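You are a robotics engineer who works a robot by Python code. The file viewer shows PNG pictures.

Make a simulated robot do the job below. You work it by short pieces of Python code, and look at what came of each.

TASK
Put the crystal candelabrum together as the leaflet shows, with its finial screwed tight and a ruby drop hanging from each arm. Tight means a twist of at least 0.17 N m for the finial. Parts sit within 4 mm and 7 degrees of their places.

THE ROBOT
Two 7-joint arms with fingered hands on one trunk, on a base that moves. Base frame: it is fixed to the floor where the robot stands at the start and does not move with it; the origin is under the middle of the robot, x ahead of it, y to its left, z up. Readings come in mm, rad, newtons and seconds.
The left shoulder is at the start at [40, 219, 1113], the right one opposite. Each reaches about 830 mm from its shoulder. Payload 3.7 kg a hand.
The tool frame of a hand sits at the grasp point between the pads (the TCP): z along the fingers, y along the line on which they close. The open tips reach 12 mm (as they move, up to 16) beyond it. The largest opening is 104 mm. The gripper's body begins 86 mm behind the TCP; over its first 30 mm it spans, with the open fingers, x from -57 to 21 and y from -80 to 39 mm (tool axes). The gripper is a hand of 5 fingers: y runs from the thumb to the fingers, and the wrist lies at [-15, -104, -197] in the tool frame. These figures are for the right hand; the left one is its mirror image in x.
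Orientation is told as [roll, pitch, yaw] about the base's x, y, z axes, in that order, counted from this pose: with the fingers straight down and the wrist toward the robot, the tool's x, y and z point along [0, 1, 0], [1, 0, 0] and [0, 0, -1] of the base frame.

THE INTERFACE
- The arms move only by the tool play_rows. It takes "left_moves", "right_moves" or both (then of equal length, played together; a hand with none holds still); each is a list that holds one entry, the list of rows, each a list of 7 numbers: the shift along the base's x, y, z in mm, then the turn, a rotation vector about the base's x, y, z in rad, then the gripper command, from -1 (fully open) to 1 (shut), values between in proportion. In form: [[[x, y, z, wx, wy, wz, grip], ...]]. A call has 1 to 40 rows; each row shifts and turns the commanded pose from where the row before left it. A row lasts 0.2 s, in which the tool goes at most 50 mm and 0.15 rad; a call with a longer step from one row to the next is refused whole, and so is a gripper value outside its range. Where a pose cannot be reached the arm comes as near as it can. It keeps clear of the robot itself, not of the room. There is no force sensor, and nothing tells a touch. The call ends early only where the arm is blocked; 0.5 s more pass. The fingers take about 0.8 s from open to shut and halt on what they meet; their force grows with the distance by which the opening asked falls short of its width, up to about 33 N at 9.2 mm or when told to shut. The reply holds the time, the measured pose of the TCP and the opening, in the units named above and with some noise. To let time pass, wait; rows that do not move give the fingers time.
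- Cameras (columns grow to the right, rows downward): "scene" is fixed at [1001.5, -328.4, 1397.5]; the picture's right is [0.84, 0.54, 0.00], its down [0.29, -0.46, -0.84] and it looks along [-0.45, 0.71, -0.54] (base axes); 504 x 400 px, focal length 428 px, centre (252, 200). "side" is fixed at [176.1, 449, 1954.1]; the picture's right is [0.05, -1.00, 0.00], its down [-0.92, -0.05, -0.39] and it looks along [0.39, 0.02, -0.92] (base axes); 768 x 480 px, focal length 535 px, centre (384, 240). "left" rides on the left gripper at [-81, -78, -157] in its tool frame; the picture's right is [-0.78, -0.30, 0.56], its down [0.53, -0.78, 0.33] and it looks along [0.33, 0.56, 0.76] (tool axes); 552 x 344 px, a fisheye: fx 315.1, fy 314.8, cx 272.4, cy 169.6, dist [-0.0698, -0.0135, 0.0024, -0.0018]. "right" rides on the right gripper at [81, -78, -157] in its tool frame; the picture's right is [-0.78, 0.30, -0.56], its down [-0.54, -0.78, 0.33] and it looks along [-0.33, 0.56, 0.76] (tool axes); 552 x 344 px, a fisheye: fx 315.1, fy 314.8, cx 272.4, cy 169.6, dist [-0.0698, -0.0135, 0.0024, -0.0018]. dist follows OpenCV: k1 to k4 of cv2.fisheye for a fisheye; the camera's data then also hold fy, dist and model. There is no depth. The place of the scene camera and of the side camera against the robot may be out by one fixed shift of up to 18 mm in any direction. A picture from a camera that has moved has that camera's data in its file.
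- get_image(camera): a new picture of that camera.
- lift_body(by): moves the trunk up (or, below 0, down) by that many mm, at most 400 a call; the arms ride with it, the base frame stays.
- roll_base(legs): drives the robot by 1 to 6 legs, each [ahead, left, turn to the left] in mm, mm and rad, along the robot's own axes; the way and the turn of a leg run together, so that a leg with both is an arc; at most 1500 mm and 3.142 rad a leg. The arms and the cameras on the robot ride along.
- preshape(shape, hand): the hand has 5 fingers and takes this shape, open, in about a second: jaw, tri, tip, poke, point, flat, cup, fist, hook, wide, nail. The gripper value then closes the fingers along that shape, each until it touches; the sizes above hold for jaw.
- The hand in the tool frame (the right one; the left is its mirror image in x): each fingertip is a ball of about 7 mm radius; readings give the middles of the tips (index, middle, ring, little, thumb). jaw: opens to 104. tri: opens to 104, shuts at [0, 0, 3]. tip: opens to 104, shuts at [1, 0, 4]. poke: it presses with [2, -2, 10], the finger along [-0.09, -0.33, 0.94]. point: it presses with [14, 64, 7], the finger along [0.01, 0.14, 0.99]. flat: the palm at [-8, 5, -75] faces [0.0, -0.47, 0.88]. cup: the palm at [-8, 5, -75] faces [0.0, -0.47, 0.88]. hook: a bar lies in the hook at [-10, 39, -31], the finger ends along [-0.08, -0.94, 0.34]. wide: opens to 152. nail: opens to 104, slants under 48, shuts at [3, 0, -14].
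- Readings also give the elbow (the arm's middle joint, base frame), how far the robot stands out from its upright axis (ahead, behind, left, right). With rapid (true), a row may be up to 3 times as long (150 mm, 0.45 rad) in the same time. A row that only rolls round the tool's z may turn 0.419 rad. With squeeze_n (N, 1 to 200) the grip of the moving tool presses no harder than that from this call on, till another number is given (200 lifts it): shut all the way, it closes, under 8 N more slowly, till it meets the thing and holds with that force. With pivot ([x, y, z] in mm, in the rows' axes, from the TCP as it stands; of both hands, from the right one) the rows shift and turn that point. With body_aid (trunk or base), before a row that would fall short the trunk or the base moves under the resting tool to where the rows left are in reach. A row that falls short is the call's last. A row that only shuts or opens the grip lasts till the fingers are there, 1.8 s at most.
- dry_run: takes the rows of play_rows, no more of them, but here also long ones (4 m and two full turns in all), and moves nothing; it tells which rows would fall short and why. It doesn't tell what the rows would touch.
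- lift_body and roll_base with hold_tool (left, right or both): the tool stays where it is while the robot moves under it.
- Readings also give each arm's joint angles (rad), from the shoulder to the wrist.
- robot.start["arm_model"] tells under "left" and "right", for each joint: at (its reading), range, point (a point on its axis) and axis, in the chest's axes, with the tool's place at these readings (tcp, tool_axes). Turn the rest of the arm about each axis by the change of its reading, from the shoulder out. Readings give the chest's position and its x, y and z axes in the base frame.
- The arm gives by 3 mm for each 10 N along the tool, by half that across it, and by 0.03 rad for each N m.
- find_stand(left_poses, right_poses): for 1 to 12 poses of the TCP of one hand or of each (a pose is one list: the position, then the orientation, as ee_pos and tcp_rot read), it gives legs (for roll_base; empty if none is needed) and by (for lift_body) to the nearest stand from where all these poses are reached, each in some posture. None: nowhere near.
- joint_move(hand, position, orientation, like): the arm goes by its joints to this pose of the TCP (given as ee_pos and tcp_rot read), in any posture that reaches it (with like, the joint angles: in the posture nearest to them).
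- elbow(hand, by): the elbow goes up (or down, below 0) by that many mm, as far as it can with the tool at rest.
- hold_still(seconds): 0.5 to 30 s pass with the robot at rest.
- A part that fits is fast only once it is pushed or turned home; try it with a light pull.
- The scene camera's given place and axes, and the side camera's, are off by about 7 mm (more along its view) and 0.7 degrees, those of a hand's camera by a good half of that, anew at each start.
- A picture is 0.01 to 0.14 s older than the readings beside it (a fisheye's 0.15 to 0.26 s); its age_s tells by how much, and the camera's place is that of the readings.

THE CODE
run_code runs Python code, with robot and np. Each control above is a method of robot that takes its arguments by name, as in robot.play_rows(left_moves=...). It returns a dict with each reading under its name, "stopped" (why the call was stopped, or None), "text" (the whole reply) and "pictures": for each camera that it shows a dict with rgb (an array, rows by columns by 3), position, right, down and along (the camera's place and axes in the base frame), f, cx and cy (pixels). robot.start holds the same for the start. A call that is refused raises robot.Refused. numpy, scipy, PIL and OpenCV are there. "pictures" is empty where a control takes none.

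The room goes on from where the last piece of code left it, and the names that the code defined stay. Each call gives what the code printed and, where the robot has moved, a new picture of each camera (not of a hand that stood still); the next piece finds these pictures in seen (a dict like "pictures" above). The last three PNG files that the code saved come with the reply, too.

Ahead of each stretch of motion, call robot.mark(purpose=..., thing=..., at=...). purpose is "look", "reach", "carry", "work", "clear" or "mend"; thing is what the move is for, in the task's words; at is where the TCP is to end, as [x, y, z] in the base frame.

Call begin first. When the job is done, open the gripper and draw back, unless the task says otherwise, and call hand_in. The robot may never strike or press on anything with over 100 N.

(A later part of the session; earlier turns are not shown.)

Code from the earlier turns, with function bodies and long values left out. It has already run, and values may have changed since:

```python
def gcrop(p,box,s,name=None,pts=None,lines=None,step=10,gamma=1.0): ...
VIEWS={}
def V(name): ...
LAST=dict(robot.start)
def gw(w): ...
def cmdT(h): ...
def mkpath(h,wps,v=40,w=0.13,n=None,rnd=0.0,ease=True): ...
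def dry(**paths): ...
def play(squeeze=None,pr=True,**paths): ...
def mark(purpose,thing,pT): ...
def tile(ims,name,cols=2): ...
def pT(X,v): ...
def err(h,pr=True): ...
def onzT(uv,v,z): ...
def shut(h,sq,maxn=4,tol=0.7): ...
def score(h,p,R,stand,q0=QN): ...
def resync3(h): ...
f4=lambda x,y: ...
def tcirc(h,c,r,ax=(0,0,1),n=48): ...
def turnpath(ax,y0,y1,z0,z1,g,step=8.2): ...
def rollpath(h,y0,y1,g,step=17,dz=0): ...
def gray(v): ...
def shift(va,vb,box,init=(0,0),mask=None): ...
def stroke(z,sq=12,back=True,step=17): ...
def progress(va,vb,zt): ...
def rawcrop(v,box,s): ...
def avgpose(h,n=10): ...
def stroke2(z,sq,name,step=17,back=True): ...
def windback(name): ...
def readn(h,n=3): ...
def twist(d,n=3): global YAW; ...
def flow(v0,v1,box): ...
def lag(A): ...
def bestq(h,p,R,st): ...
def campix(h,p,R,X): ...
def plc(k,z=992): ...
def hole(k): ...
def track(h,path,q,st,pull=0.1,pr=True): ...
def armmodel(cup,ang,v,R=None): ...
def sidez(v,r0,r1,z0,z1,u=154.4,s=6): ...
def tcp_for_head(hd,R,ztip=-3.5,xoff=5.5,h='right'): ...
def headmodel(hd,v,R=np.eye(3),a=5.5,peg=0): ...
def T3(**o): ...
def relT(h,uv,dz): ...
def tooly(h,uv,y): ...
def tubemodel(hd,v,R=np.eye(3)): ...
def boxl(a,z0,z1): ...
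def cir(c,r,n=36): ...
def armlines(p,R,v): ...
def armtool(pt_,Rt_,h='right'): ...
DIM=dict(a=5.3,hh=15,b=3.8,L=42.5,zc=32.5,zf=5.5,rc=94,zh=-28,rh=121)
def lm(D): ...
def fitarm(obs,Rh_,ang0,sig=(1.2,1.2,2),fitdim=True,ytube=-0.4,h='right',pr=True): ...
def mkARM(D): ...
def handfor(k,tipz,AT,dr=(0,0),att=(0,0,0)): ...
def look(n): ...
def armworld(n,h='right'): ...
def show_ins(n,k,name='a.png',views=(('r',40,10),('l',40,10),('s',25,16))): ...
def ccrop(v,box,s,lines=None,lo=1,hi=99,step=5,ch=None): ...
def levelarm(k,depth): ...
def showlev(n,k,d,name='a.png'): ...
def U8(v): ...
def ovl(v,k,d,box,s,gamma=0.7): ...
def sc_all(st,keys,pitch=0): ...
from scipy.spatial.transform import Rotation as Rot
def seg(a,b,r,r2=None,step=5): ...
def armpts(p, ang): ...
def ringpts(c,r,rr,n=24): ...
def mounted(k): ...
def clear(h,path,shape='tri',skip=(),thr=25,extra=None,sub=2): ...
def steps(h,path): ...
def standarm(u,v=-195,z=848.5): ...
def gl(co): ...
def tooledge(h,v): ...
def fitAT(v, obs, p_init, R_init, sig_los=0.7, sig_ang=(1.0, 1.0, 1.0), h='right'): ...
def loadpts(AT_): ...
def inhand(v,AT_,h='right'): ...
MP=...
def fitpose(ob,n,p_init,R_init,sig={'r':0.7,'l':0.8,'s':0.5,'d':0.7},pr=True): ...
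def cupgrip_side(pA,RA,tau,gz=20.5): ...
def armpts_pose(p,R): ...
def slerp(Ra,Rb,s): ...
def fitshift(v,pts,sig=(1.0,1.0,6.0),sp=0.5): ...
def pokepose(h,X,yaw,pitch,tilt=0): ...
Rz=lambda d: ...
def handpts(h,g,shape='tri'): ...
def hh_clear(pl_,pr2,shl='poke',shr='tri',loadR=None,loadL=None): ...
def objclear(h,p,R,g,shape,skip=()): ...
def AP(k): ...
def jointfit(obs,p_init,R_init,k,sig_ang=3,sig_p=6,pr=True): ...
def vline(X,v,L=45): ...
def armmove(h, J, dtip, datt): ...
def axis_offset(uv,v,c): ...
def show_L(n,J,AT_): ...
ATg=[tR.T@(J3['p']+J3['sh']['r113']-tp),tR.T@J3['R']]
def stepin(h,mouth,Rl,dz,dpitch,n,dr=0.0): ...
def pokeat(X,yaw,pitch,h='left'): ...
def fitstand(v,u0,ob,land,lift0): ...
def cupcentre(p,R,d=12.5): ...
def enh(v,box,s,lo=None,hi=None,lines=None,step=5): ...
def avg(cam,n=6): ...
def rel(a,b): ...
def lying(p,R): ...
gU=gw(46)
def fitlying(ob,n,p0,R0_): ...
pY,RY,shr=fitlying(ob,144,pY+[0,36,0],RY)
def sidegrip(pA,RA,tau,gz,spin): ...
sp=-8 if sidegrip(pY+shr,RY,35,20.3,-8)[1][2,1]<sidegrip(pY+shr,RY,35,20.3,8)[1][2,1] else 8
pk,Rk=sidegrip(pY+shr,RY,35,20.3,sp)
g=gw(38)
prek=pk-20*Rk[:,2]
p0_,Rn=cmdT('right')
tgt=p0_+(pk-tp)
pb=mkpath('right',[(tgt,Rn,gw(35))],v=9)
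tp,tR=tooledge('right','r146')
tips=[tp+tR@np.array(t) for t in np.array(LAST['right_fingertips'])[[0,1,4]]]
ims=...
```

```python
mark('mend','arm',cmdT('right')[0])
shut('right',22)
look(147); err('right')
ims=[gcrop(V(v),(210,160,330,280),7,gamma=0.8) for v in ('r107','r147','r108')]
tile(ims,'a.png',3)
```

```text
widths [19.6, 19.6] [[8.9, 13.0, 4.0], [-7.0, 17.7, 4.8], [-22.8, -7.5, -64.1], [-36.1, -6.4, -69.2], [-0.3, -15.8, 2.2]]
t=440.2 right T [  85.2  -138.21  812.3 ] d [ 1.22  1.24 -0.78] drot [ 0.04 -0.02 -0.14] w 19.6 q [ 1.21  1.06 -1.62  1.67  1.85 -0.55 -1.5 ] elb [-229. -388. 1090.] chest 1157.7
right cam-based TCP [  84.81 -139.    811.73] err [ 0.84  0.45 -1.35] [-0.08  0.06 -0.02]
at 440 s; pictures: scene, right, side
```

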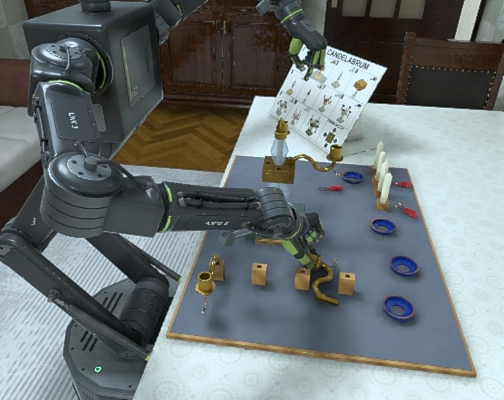

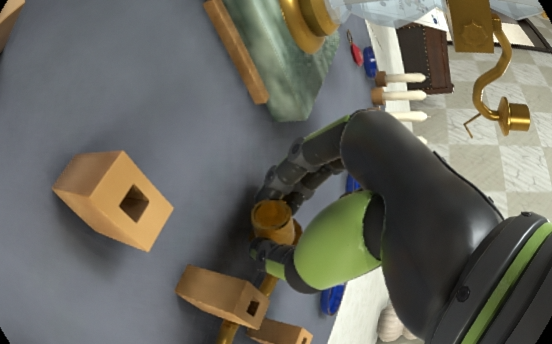

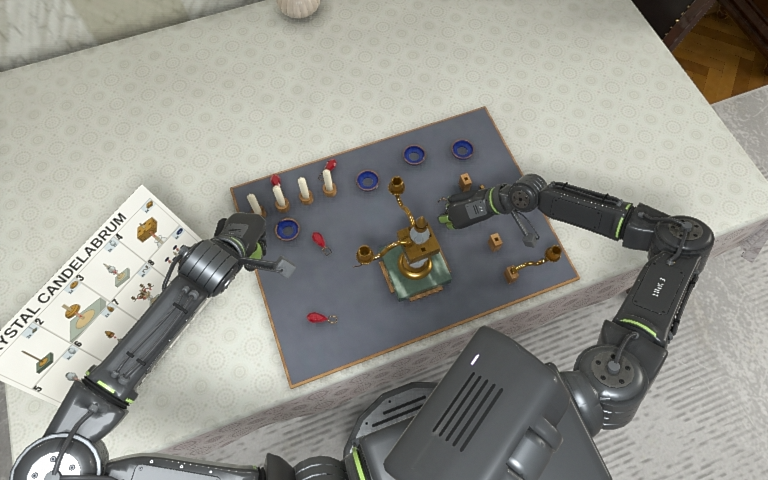

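View /workdir/runs/start0/a.png

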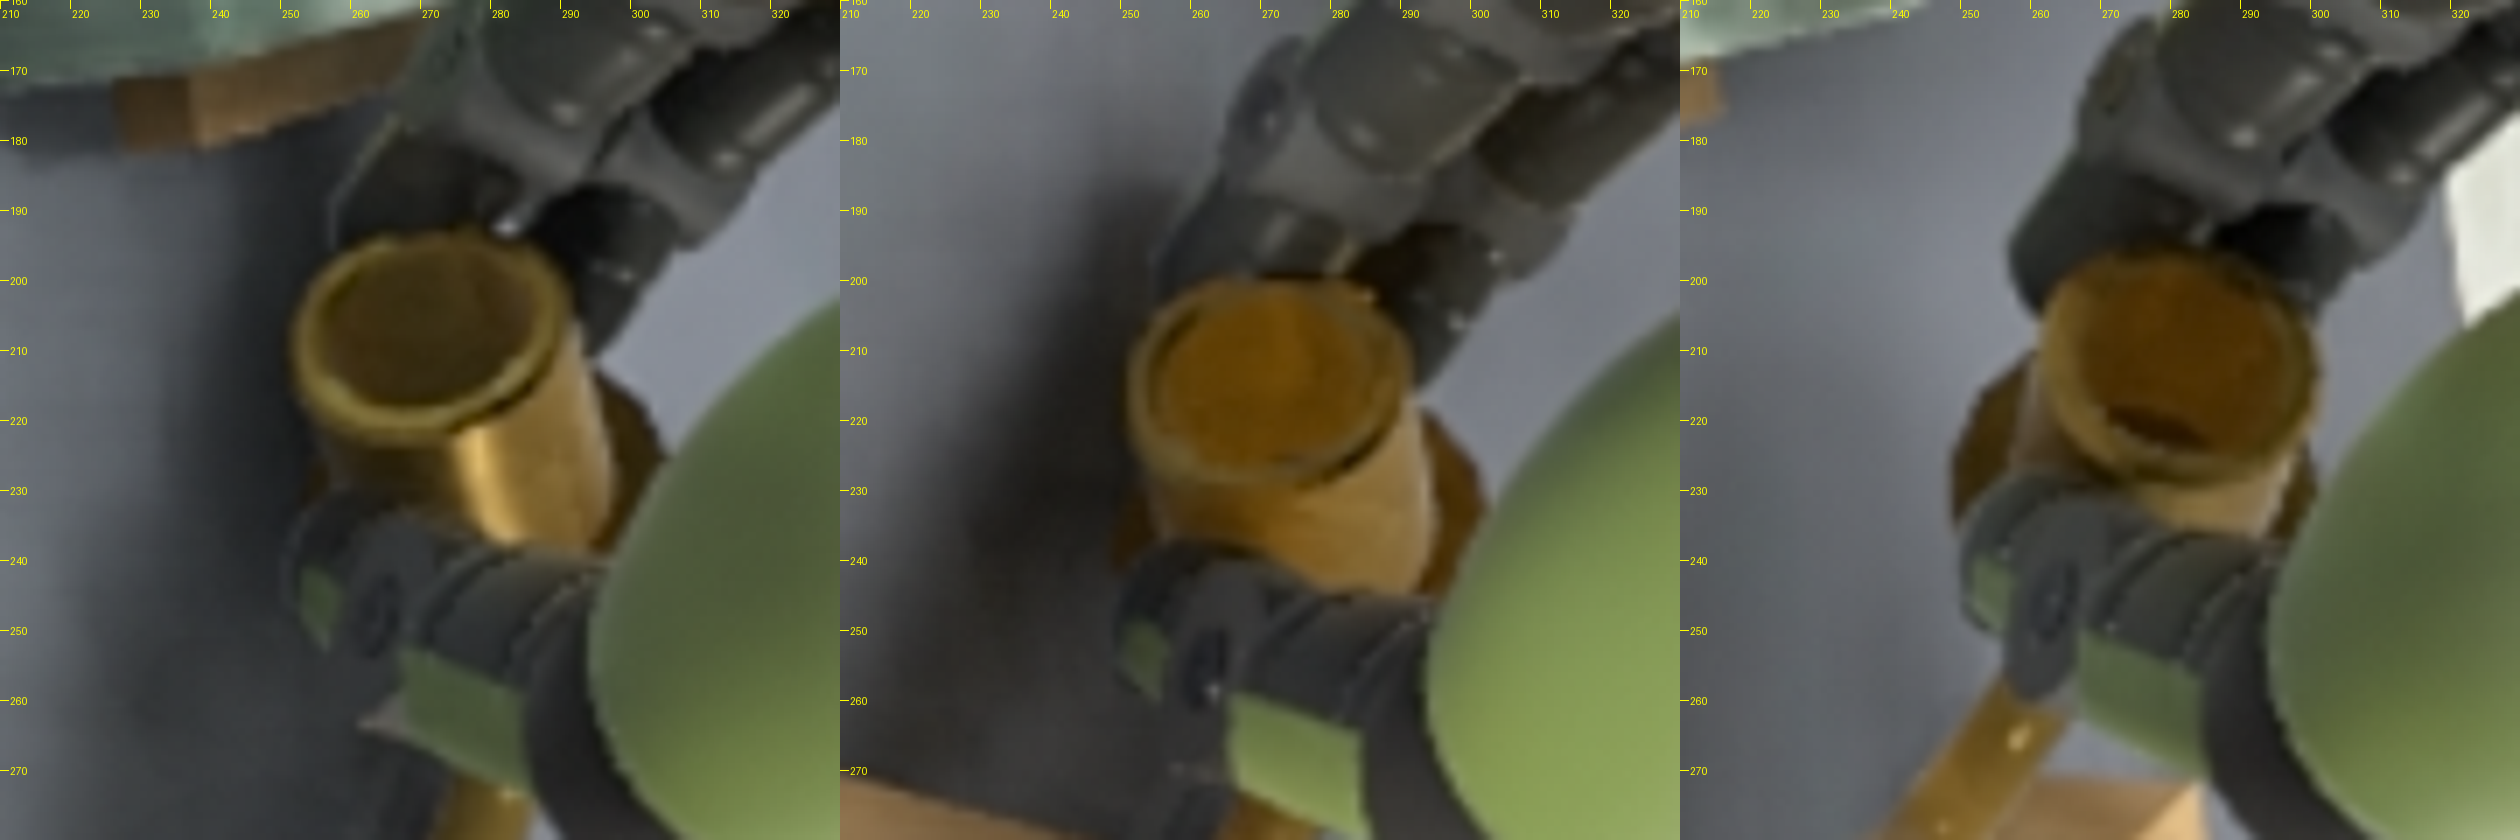

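```python
p0_,Rk=cmdT('right')
mark('mend','arm',p0_+np.array([7,0,100]))
pb=[(p0_+np.array(d),Rk,1.0) for d in [(0.7,0,2),(2,0,7),(4,0,15),(6,0,26),(7,0,40),(7,0,56),(7,0,72),(7,0,87),(7,0,97),(7,0,100),(7,0,100)]]
clear('right',pb,skip=('lying',))
play(right=pb)
look(148); err('right'); print(LAST['right_fingertips'])
ims=[gcrop(V('r148'),(160,160,330,344),5,gamma=0.8),gcrop(V('s148'),(270,185,370,300),8,gamma=0.8)]
tile(ims,'a.png',2)
gcrop(V('d148'),(420,150,540,250),8,'b.png',gamma=0.8)
```

```text
right 11 rows; close: {'mat': (10.0, 'index', 1), 'stand3': (11.6, 'thumb', 1)}
t=442.9 right T [  91.94 -137.67  911.4 ] d [ 0.96  1.78 -1.68] drot [0.14 0.1  0.09] w 14.4 q [ 1.39  1.11 -1.56  1.76  1.85 -0.74 -1.36] elb [-236. -399. 1127.] chest 1162.7
right cam-based TCP [  92.29 -138.86  912.13] err [ 1.31  0.59 -0.96] [ 0.15  0.03 -0.04]
[[8.2, 6.1, 2.0], [-7.0, 17.7, 4.8], [-25.2, -3.9, -65.1], [-36.3, -5.0, -70.2], [-1.3, -12.2, 1.9]]
at 443 s; pictures: scene, right, side, a.png, b.png
```

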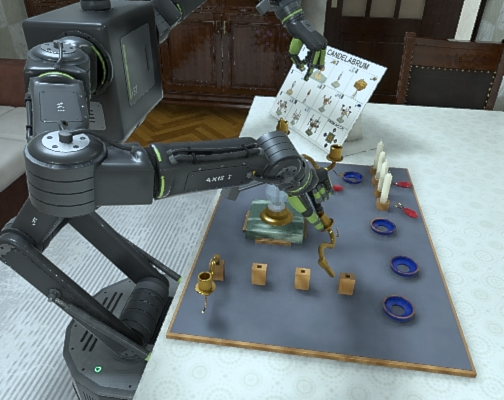

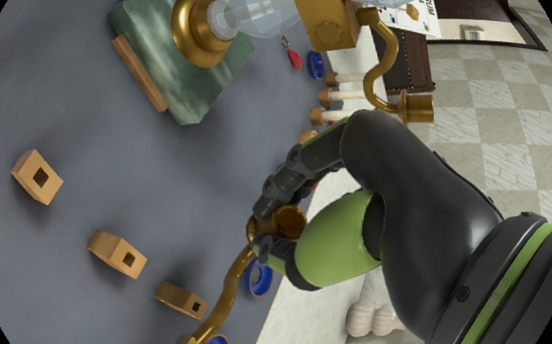

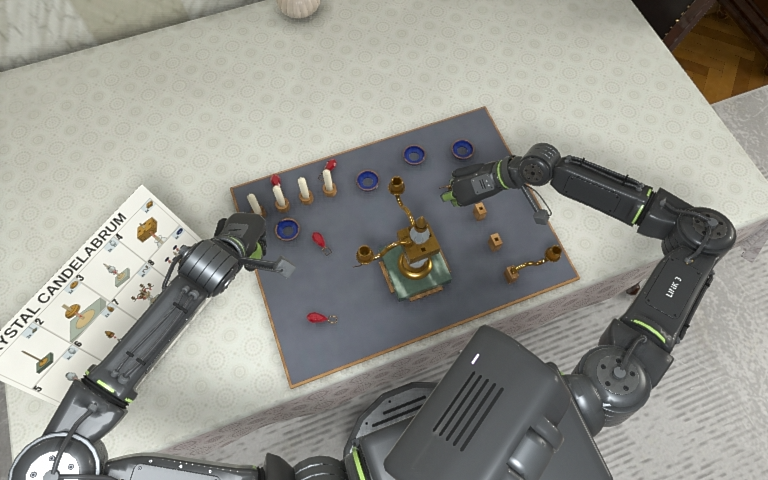

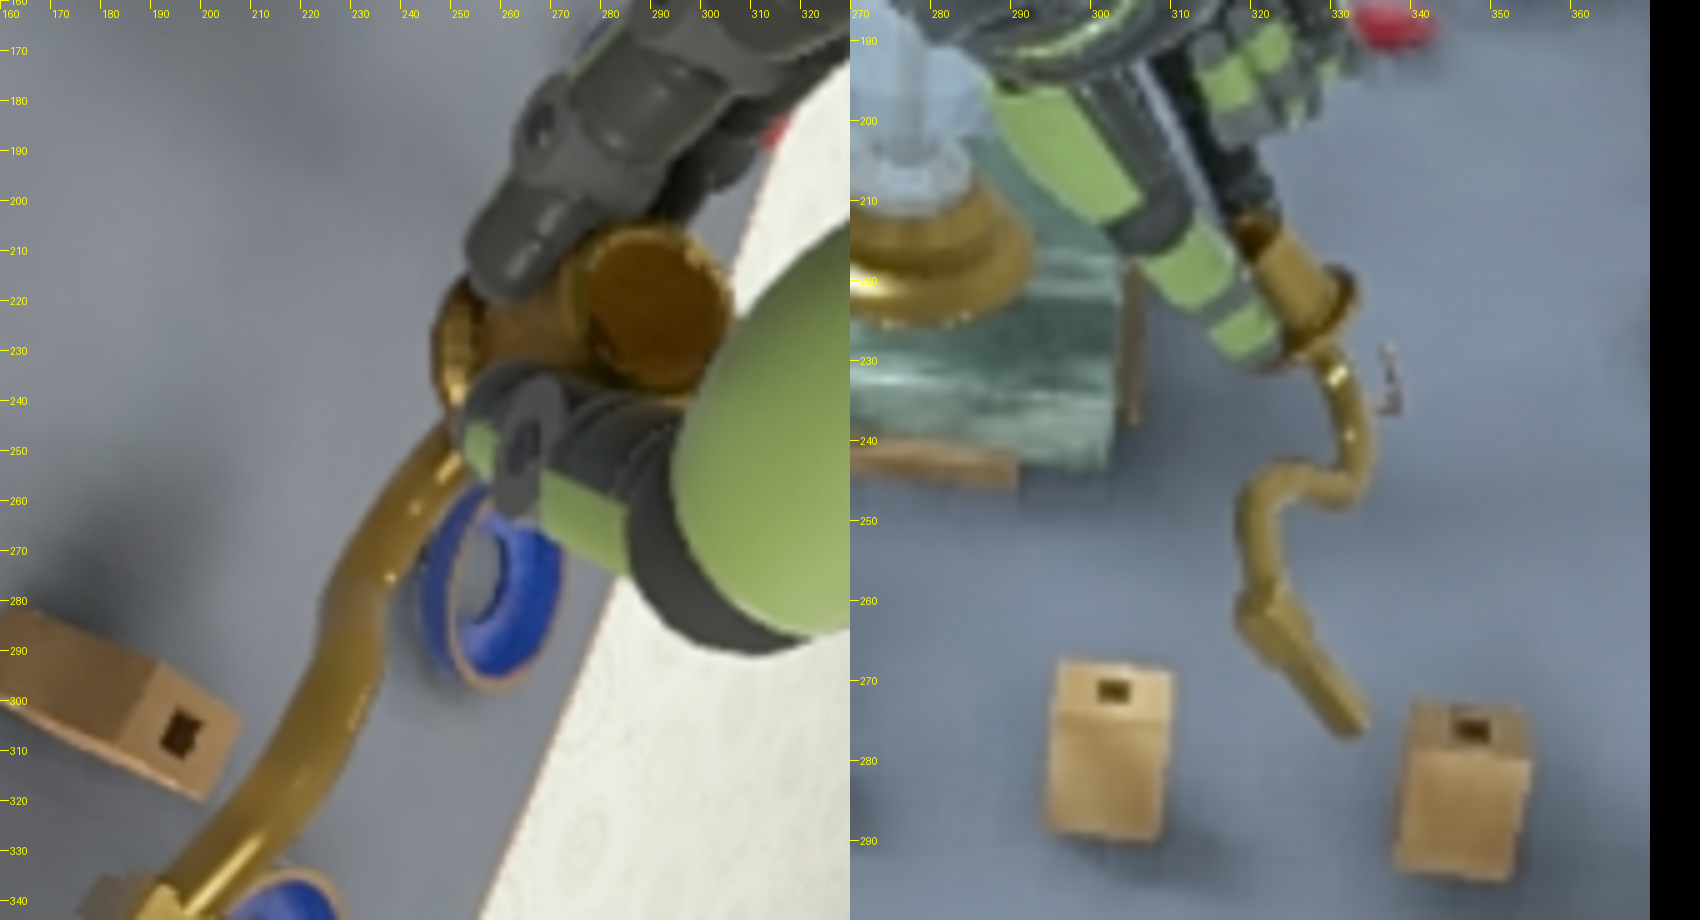

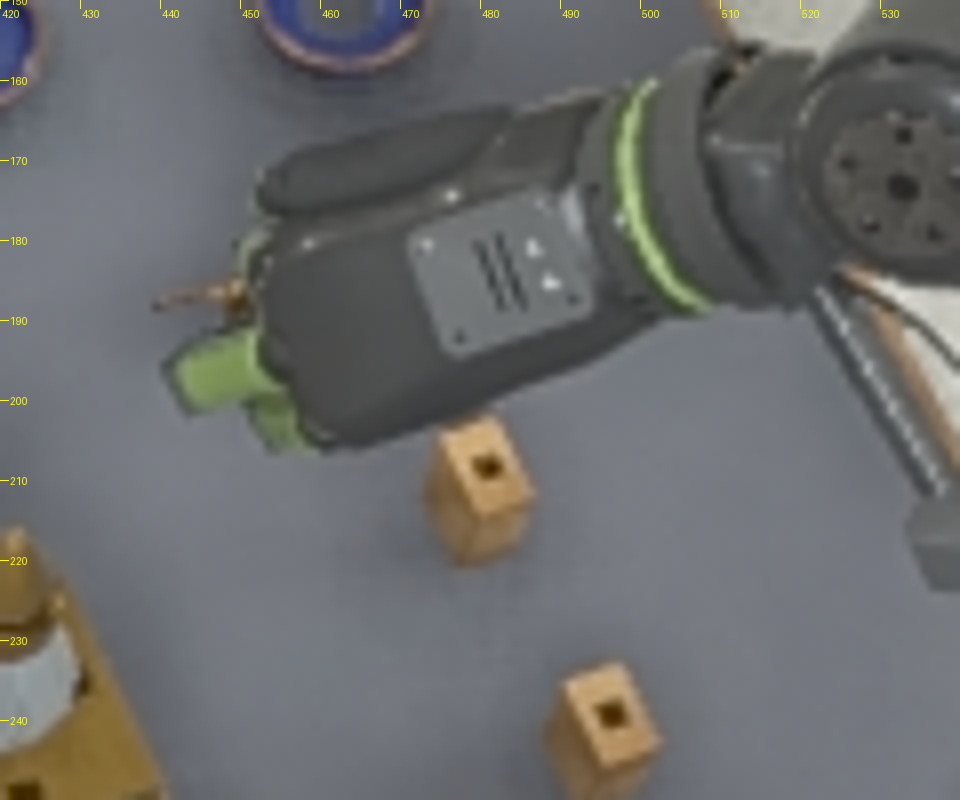

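```python
ob={'cup':{'r':(289.3,221.3),'s':(320,214.5)},'fl':{'s':(327,224.7),'r':(266,229.5)},'ht':{'s':(337.3,228.3),'d':(439.5,187.8)},'hb':{'s':(337.5,236.7),'d':(448.5,186.7)},'tip':{'s':(333,276)},'head':{'s':(320.5,260),'r':(191,343)}}
Rg=Rot.from_rotvec(np.radians([0,50,0])).as_matrix()@RY
pH,RH=fitpose(ob,148,np.array([100,-230,890.]),Rg)
tp,tR=tooledge('right','r148'); AT5=[tR.T@(pH-tp),tR.T@RH]
print(np.round(pH,1),'\n',np.round(RH,2)); print('in tool\n',np.round(AT5[1],2),'cup top',np.round(AT5[0]+AT5[1]@MP['cup'],1))
for t in np.array(LAST['right_fingertips'])[[0,1,4]]:
    q=AT5[1].T@(np.array(t)-AT5[0])-MP['cup']; print('   ',np.round(q,1),round(np.hypot(*q[:2]),1),round(np.degrees(np.arctan2(q[1],q[0]))))
ims=[gcrop(V('r148'),(160,160,330,344),5,gamma=0.8,lines=armlines(pH,RH,'r148'),pts=[pT(tp+tR@np.array(t),'r148') for t in LAST['right_fingertips']]),gcrop(V('s148'),(270,185,370,300),8,gamma=0.8,lines=armlines(pH,RH,'s148'),pts=[pT(tp+tR@np.array(t),'s148') for t in LAST['right_fingertips']])]
tile(ims,'a.png',2)
print(robot.get_image(camera='right')['text'][:600])
```

```text
res [-1.  -0.3  0.3  0.8 -0.3 -0.   3.   1.5 -0.8 -0.2 -0.9  1.4  1.7  0.1 -6.2  0.9 -1.7 -1.9  1.1 -0.6 -0.6  0.4]
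[ 100.4 -226.9  888.9] 
 [[-0.81 -0.13 -0.57]
 [ 0.15 -0.99  0.01]
 [-0.57 -0.08  0.82]]
in tool
 [[ 0.97  0.22  0.08]
 [ 0.22 -0.98  0.01]
 [ 0.08  0.01 -1.  ]] cup top [-7.4  4.3 -7.3]
    [16.4  1.7 -7.9] 16.4 6
    [  4.3 -12.9 -11.8] 13.6 -71
    [ 3.1 17.5 -8.8] 17.8 80
taken
at 443 s; pictures: a.png
```

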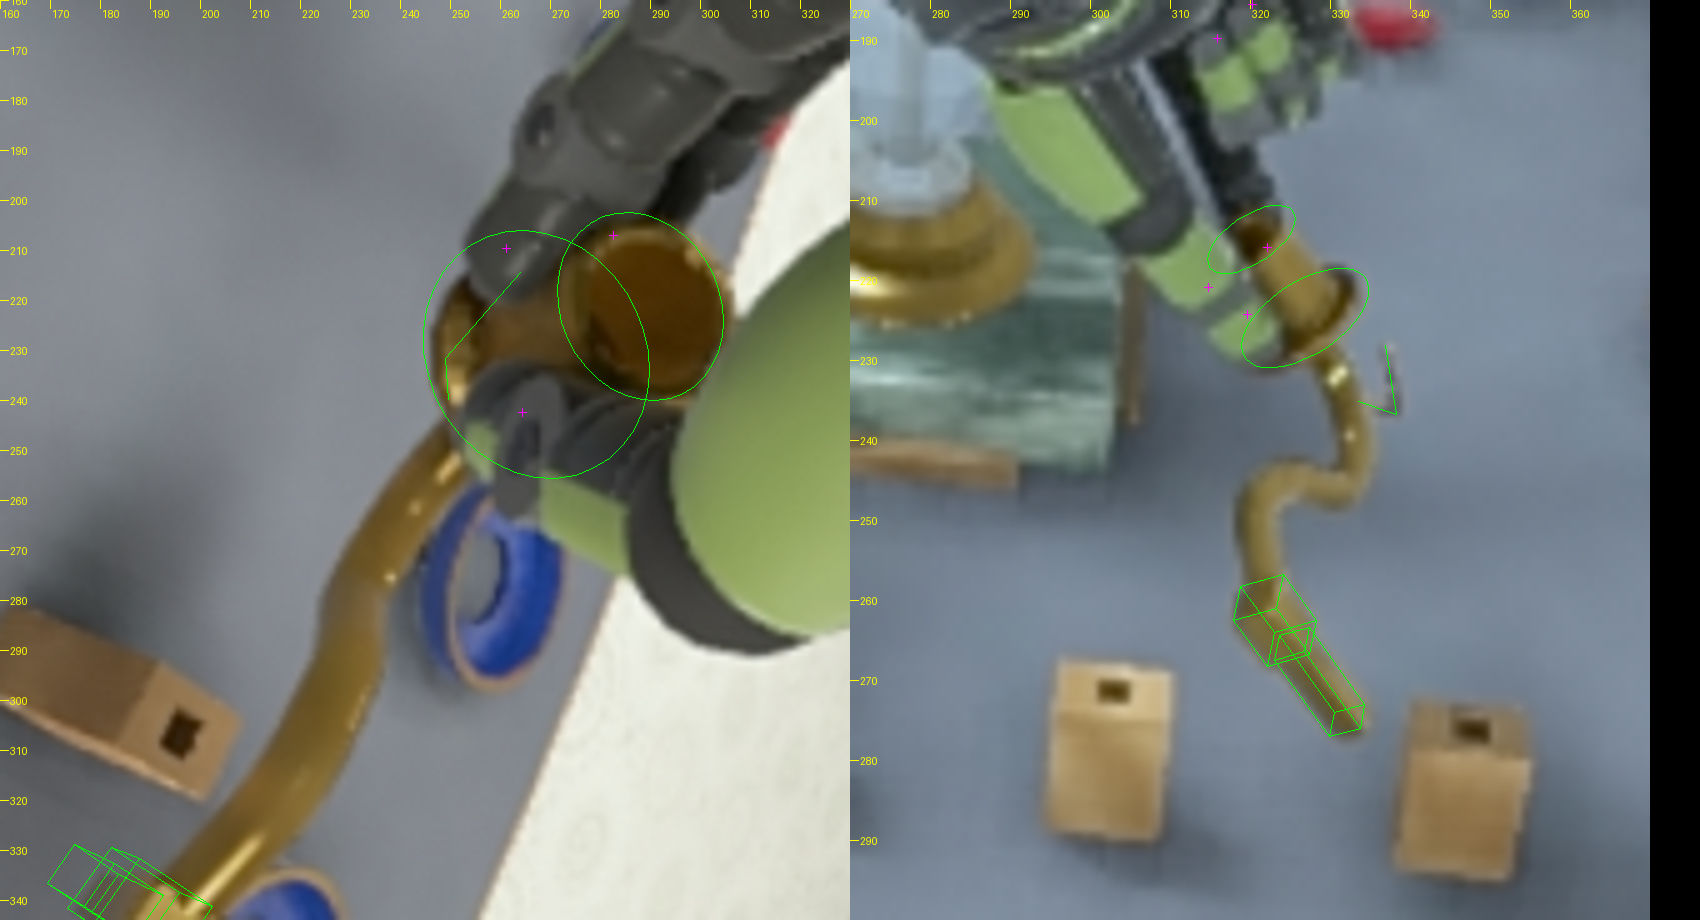

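```python
print([np.round(onzT(u_,'s148',789.5)) for u_ in [(170,333),(472,372)]])
p0_,Rn=cmdT('right'); e0=tp-p0_
# level the arm's radial axis and lean it 40 deg, cup opening to +v, cup ahead of the head
Rlie=np.c_[[0,0,-1.],[-1,0,0],[0,1,0]]
def leaned(l): return Rot.from_euler('x',90-l,degrees=True).as_matrix()@Rlie
print(np.round(leaned(40),2))
Ra=leaned(41); Rh1=Ra@AT5[1].T
LP=loadpts(AT5)
def lowest(Rh_): return ((LP[:,:3]@Rh_.T)[:,2]-LP[:,3]).min()
Gt=AT5[0]+AT5[1]@np.array([0,-DIM['rc'],20.5])
G1=np.array([130,-268,0.]); P1=G1-Rh1@Gt; P1[2]=789.5-lowest(Rh1)+1
print(np.round(P1,1),np.round(P1+Rh1@Gt,1),Rot.from_matrix(Rh1@Rn.T).as_rotvec(degrees=True))
wr=[(p0_+[8,-25,14],slerp(Rn,Rh1,0.25),1.0),(P1+[0,5,62],slerp(Rn,Rh1,0.85),1.0),(P1+[0,0,25],Rh1,1.0),(P1,Rh1,1.0)]
pb=mkpath('right',wr,v=24,w=0.125,rnd=0.8)
arc=[(P1+np.array([0,60*(np.sin(np.radians(l))-np.sin(np.radians(41))),60*(np.cos(np.radians(l))-np.cos(np.radians(41)))]),Rh1,g) for l,g in ((47,1.0),(54,1.0),(60,1.0))]
clear('right',pb,skip=('lying',),extra=LP,thr=35); clear('right',pb+arc+[(arc[-1][0],Rh1,gw(55))],skip=('lying',),thr=35); print(steps('right',pb),dry(right=pb+arc).split('\n')[0])
pf,Rf=cupgrip_side(np.array([130-93.5,-245-20.5,800.]),Rlie,0)
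print(pf,score('right',pf,Rf,(-425,99.5,1160,0)))
for tau in (0,10,20):
  pA,RA=levelarm('R',0); pq,Rq=cupgrip_side(pA,RA,tau)
  for st in [(-425,99.5,1160,0),(-500,100,1160,0),(-550,100,1160,0),(-600,100,1160,0),(-550,0,1160,0),(-550,200,1160,0)]:
    s=score('right',pq,Rq,st); print(tau,st,round(float(s[0]),2),np.round(s[1],2))
```

```text
[array([-151., -346.,  790.]), array([ 352., -348.,  790.])]
[[ 0.   -1.    0.  ]
 [ 0.77  0.    0.64]
 [-0.64  0.    0.77]]
[ 124.1 -259.9  836.4] [ 130.  -268.   837.6] [ -8.13  -0.83 -82.46]
right 15 rows; close: {'mat': (1.0, 'load', 15), 'stand4': (23.0, 'index', 15)}
right 19 rows; close: {'mat': (12.2, 'index', 19), 'stand3': (26.4, 'thumb', 19), 'stand4': (1.0, 'index', 19)}
(20.7, 0.121) every row is in reach
[ 130.04 -245.    803.5 ] (np.float64(0.9047682706489228), array([ 0.56,  0.83, -0.55,  1.58,  0.71, -1.1 ,  0.41]))
0 (-425, 99.5, 1160, 0) -0.14 [-0.2  -0.07 -0.45  2.39 -1.36 -1.1   2.38]
0 (-500, 100, 1160, 0) 0.15 [ 0.03 -0.1  -0.34  2.17 -1.25 -1.07  2.37]
0 (-550, 100, 1160, 0) 0.28 [ 0.17 -0.12 -0.29  2.01 -1.22 -1.05  2.39]
0 (-600, 100, 1160, 0) 0.27 [ 0.3  -0.13 -0.25  1.82 -1.21 -1.01  2.44]
0 (-550, 0, 1160, 0) 0.22 [ 0.27 -0.18 -0.57  1.83 -1.39 -1.29  2.53]
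0 (-550, 200, 1160, 0) 0.24 [ 0.15 -0.17  0.08  2.08 -0.92 -0.76  2.12]
10 (-425, 99.5, 1160, 0) -0.19 [-0.12 -0.11 -0.46  2.45 -1.22 -1.27  2.09]
10 (-500, 100, 1160, 0) 0.15 [ 0.11 -0.12 -0.35  2.23 -1.11 -1.26  2.1 ]
10 (-550, 100, 1160, 0) 0.27 [ 0.24 -0.13 -0.3   2.06 -1.07 -1.23  2.13]
10 (-600, 100, 1160, 0) 0.26 [ 0.37 -0.14 -0.25  1.87 -1.05 -1.18  2.18]
10 (-550, 0, 1160, 0) 0.19 [ 0.32 -0.21 -0.55  1.88 -1.26 -1.41  2.29]
10 (-550, 200, 1160, 0) 0.34 [ 0.22 -0.07  0.01  2.13 -0.78 -1.06  1.94]
20 (-425, 99.5, 1160, 0) -0.14 [ 0.02 -0.13 -0.47  2.48 -1.13 -1.51  1.84]
20 (-500, 100, 1160, 0) 0.19 [ 0.22 -0.12 -0.36  2.25 -1.02 -1.48  1.89]
20 (-550, 100, 1160, 0) 0.28 [ 0.34 -0.12 -0.31  2.07 -0.96 -1.44  1.94]
20 (-600, 100, 1160, 0) 0.28 [ 0.46 -0.12 -0.27  1.88 -0.93 -1.39  2.  ]
20 (-550, 0, 1160, 0) 0.16 [ 0.4  -0.24 -0.54  1.9  -1.15 -1.56  2.09]
20 (-550, 200, 1160, 0) 0.37 [ 0.32 -0.   -0.03  2.14 -0.7  -1.32  1.79]
at 443 s; pictures: scene, side
```

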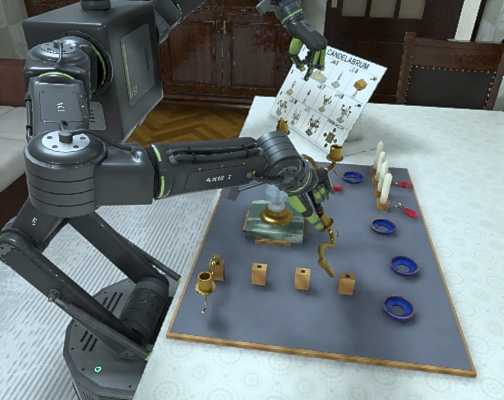

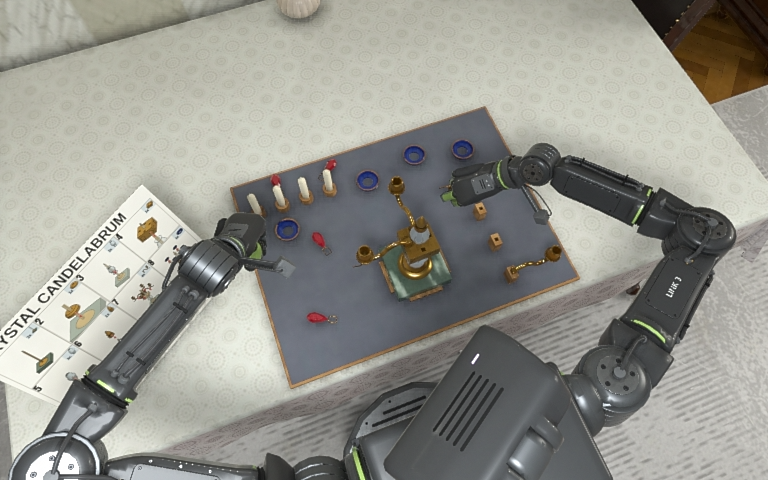

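```python
P1=P1+np.array([3,-14,0])
wr=[(p0_+[8,-28,14],slerp(Rn,Rh1,0.25),1.0),(P1+[0,8,62],slerp(Rn,Rh1,0.85),1.0),(P1+[0,0,25],Rh1,1.0),(P1,Rh1,1.0)]
pb=mkpath('right',wr,v=24,w=0.125,rnd=0.8)
arc=[(P1+np.array([0,60*(np.sin(np.radians(l))-np.sin(np.radians(41))),60*(np.cos(np.radians(l))-np.cos(np.radians(41)))]),Rh1,g) for l,g in ((47,1.0),(54,1.0),(60,1.0))]
clear('right',pb,skip=('lying',),extra=LP,thr=35); clear('right',pb+arc+[(arc[-1][0],Rh1,gw(55))],skip=('lying',),thr=35)
mark('mend','arm',arc[-1][0])
play(right=pb+arc+[arc[-1]]); look(149); print(LAST['right_fingertips'])
ims=[gcrop(V('r149'),(160,160,330,344),5,gamma=0.8),gcrop(V('s149'),(260,245,370,360),8,gamma=0.8)]
tile(ims,'a.png',2)
```

```text
right 15 rows; close: {'mat': (1.0, 'load', 15), 'stand4': (33.9, 'index', 15)}
right 19 rows; close: {'mat': (12.2, 'index', 19), 'stand4': (12.8, 'index', 19)}
t=447.2 right T [ 128.52 -259.56  820.2 ] d [ 1.38  1.79 -0.94] drot [0.09 0.24 0.16] w 12.4 q [ 1.32  0.88 -1.72  1.62  0.58 -1.18  0.66] elb [-180. -355. 1095.] chest 1158.8
[[6.9, 1.9, -0.1], [-8.2, 4.8, -2.5], [-25.2, -3.9, -65.1], [-36.3, -5.0, -70.2], [-3.5, -3.7, -0.7]]
at 448 s; pictures: scene, right, side, a.png
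```

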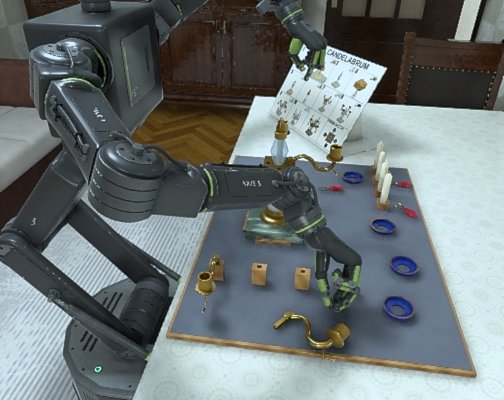

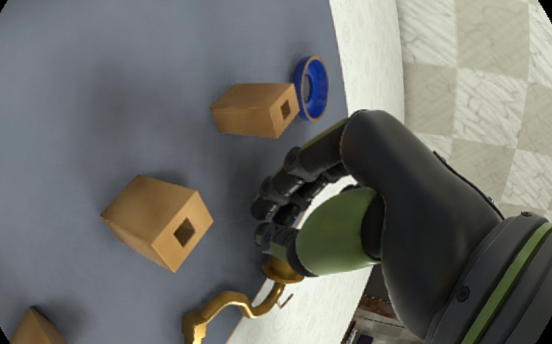

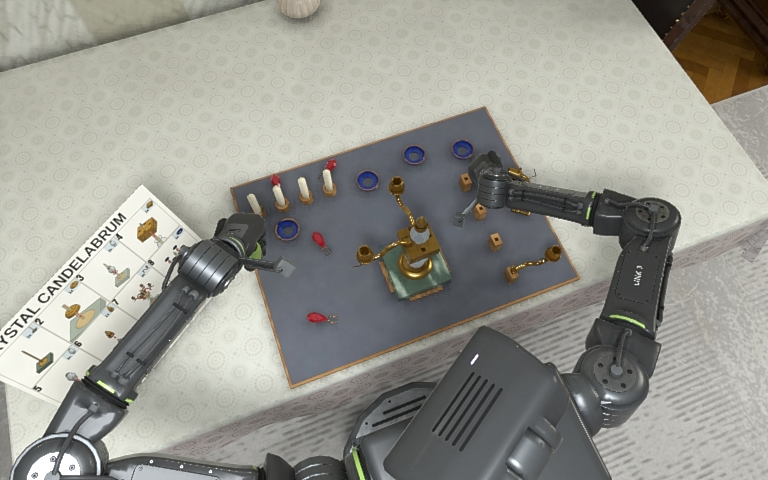

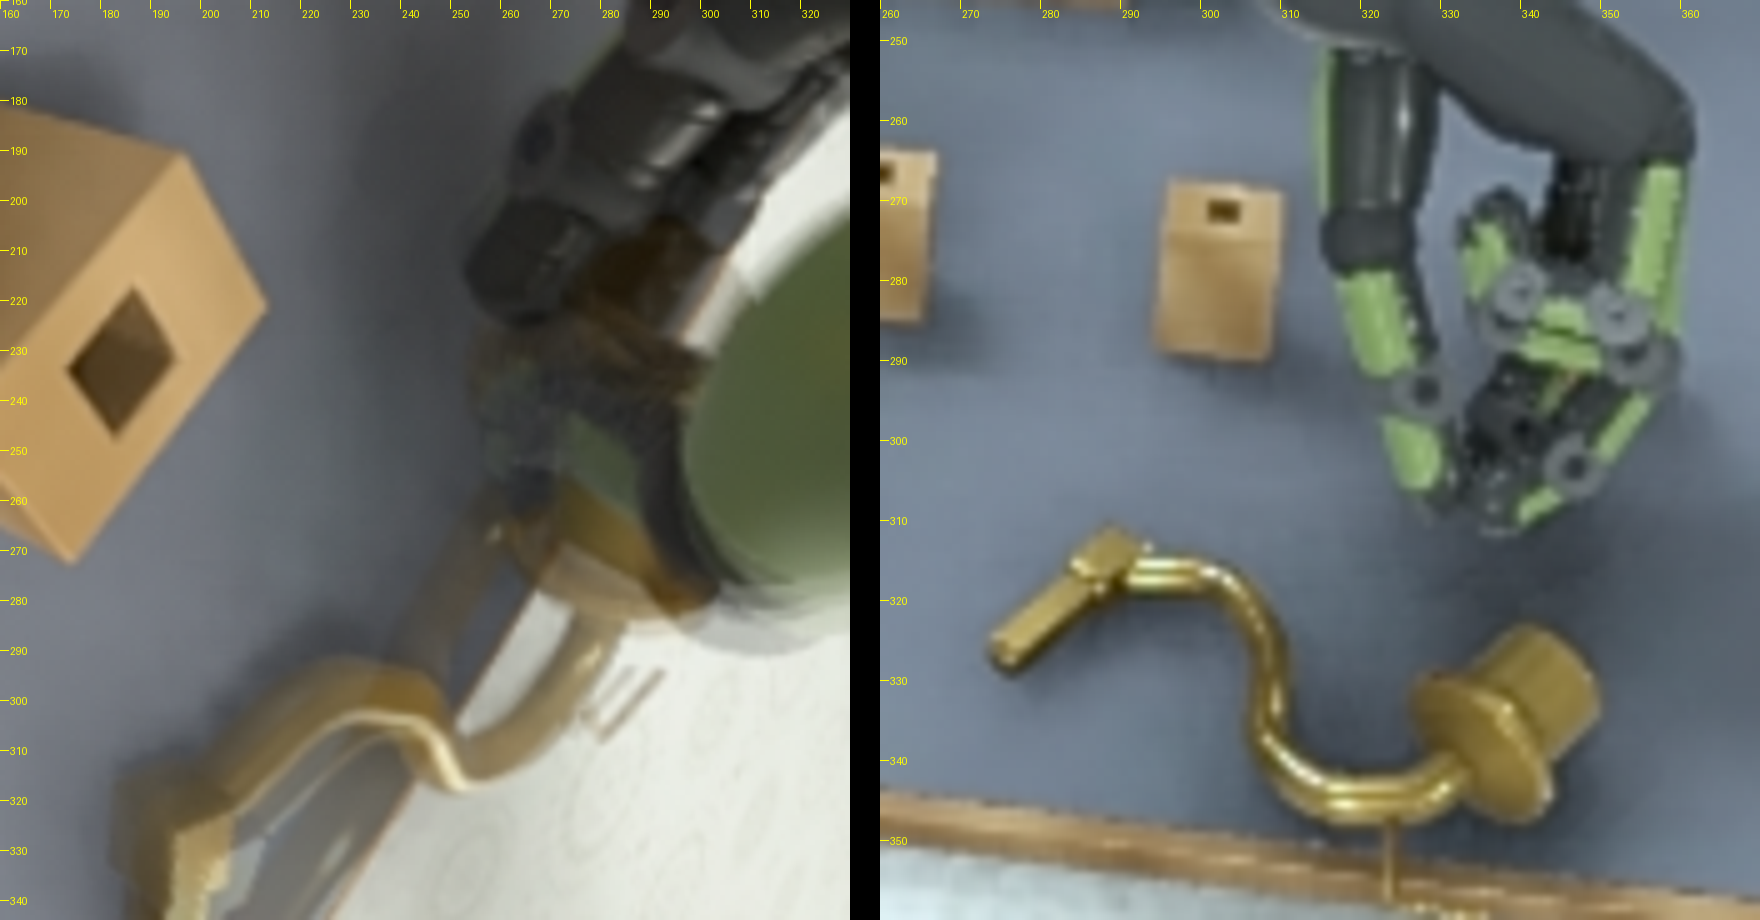

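```python
look(150)
ims=[gcrop(V('r150'),(160,220,330,344),5.5,gamma=0.8),gcrop(V('s150'),(265,295,365,370),9,gamma=0.8),gcrop(V('d150'),(490,155,560,225),10,gamma=0.8)]
tile(ims,'a.png',2)
```

```text
at 448 s; pictures: a.png
```

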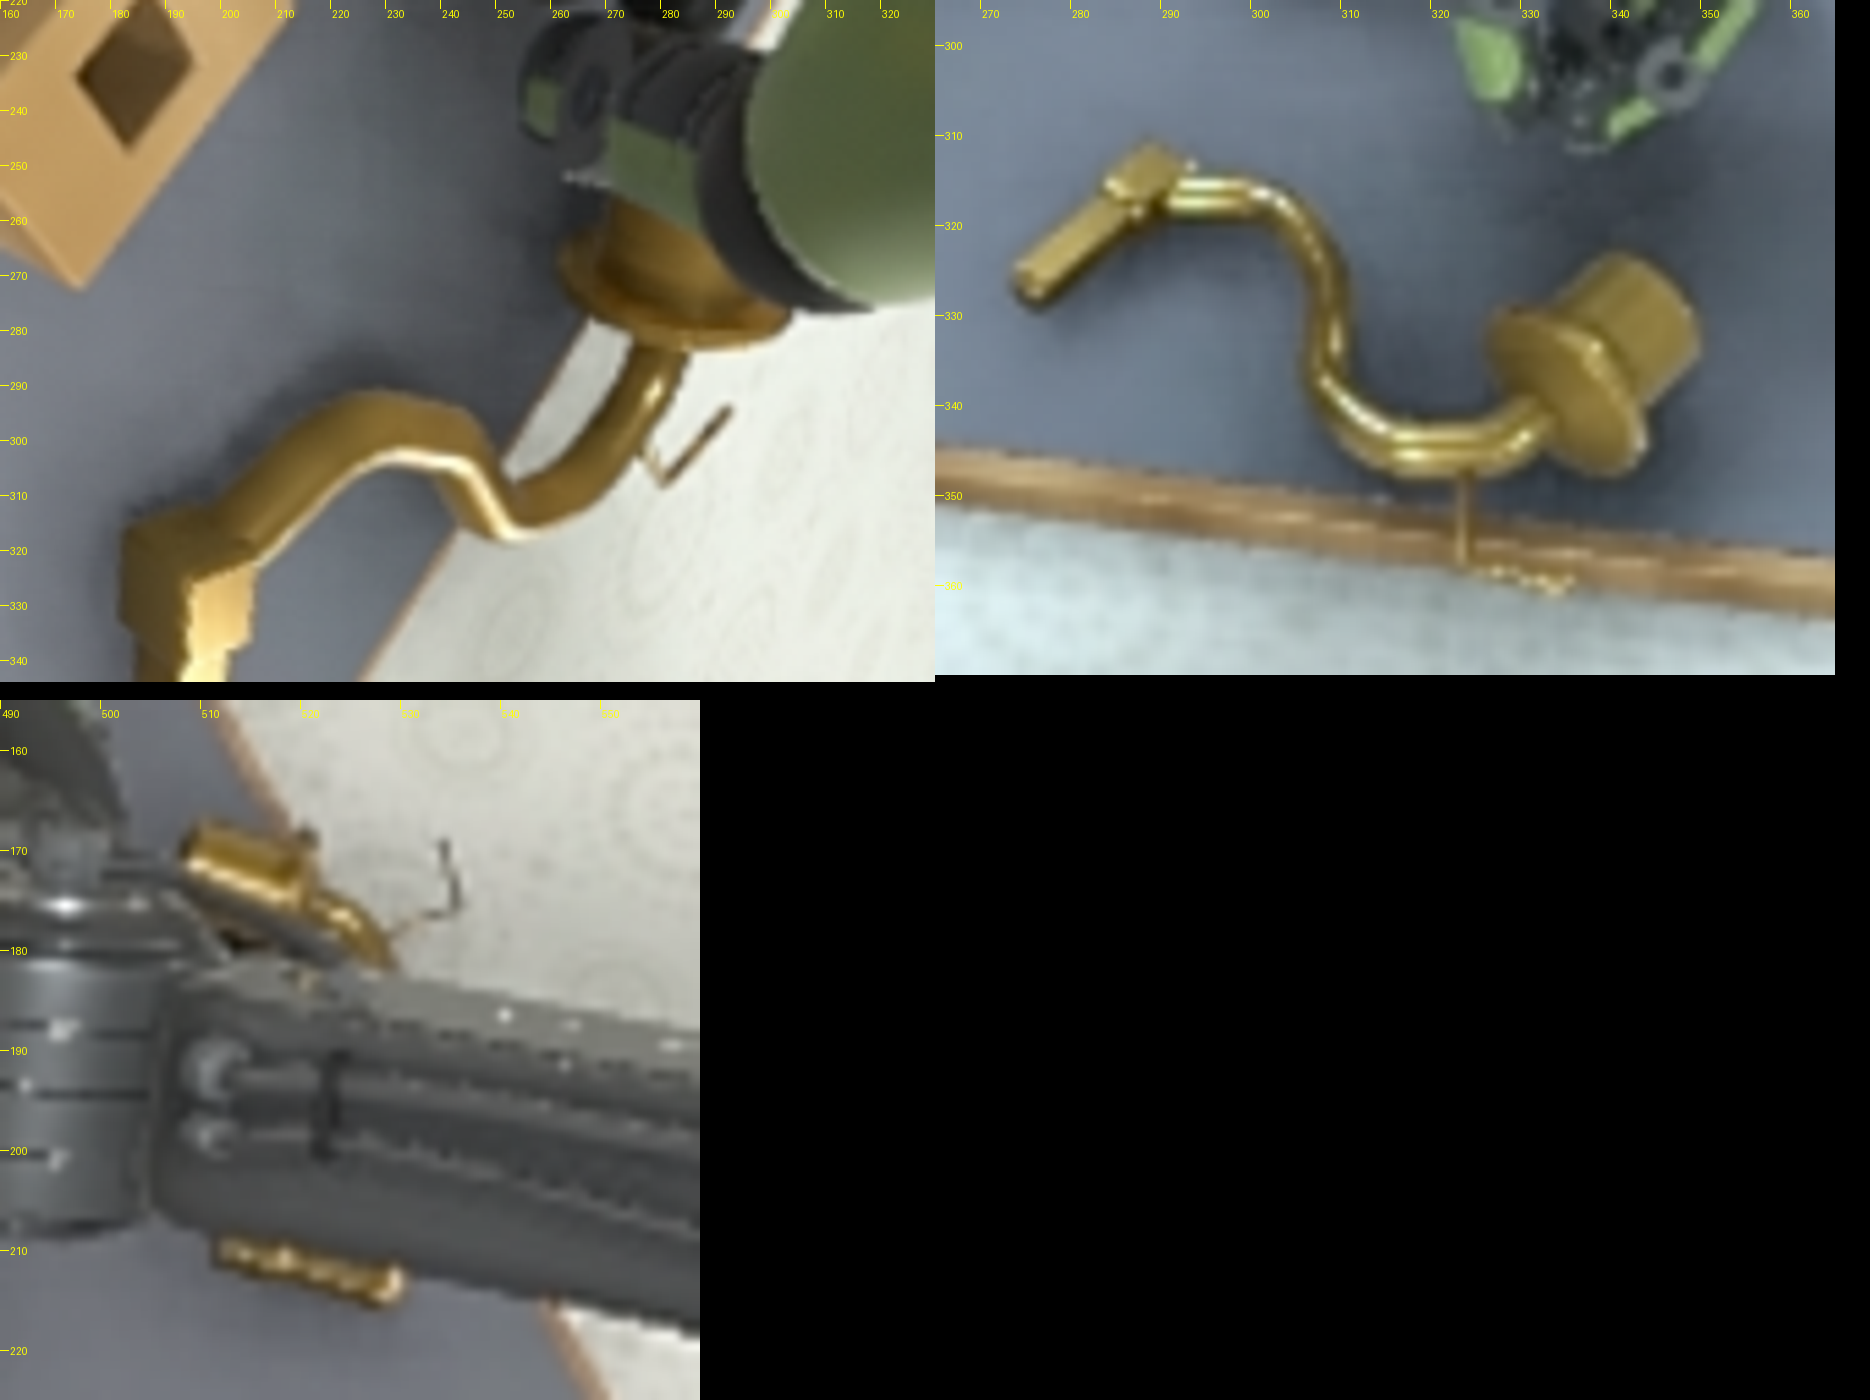

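```python
for a,b in (('r108','r109'),('r109','r110'),('r110','r111'),('r111','r112'),('r112','r113'),('r113','r114'),('r114','r115'),('r108','r115')):
    print(a,b,flow(a,b,(258,192,305,232)))
ims=[gcrop(V(v),(225,150,335,290),6,gamma=0.7) for v in ('r108','r115','r132','r148')]
tile(ims,'a.png',4)
print([k for k in VIEWS if k[1:] in ('111','112','113','114')])
for v in ('l112','l113'):
    pH,RH=inhand('r'+v[1:],ATg); c=np.array(pT(pH+RH@MP['cup'],v)).astype(int); print(v,c)
for v in ('s109','s110','s113'):
    pH,RH=inhand('r'+v[1:],ATg); c=np.array(pT(pH+RH@MP['cup'],v)).astype(int); print(v,c)
ims=[]
for v in ('s108','s109','s110','s113','d113','l113'):
    pH,RH=inhand('r'+v[1:],ATg); c=np.array(pT(pH+RH@MP['cup'],v)).astype(int); w=30 if v[0]!='l' else 60
    ims.append(gcrop(V(v),(c[0]-w,c[1]-w,c[0]+w,c[1]+w),300/w,gamma=0.7))
tile(ims,'b.png',3)
```

```text
r108 r109 (array([ 0.61, -1.3 ], dtype=float32), 0.58)
r109 r110 (array([0.39, 0.07], dtype=float32), 0.947)
r110 r111 (array([-0.28, -0.89], dtype=float32), 0.945)
r111 r112 (array([ 1.04, -0.31], dtype=float32), 0.956)
r112 r113 (array([-0.14,  0.78], dtype=float32), 0.951)
r113 r114 (array([ 0.19, -0.3 ], dtype=float32), 0.973)
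r114 r115 (array([ 0.84, -1.8 ], dtype=float32), 0.913)
r108 r115 (array([ 2.98, -2.97], dtype=float32), 0.59)
['r111', 'l111', 's111', 'd111', 'r112', 'l112', 's112', 'd112', 'r113', 'l113', 's113', 'd113', 'r114', 'l114', 's114', 'd114']
l112 [176 110]
l113 [182 123]
s109 [225 116]
s110 [258 108]
s113 [284 113]
at 448 s; pictures: b.png
```

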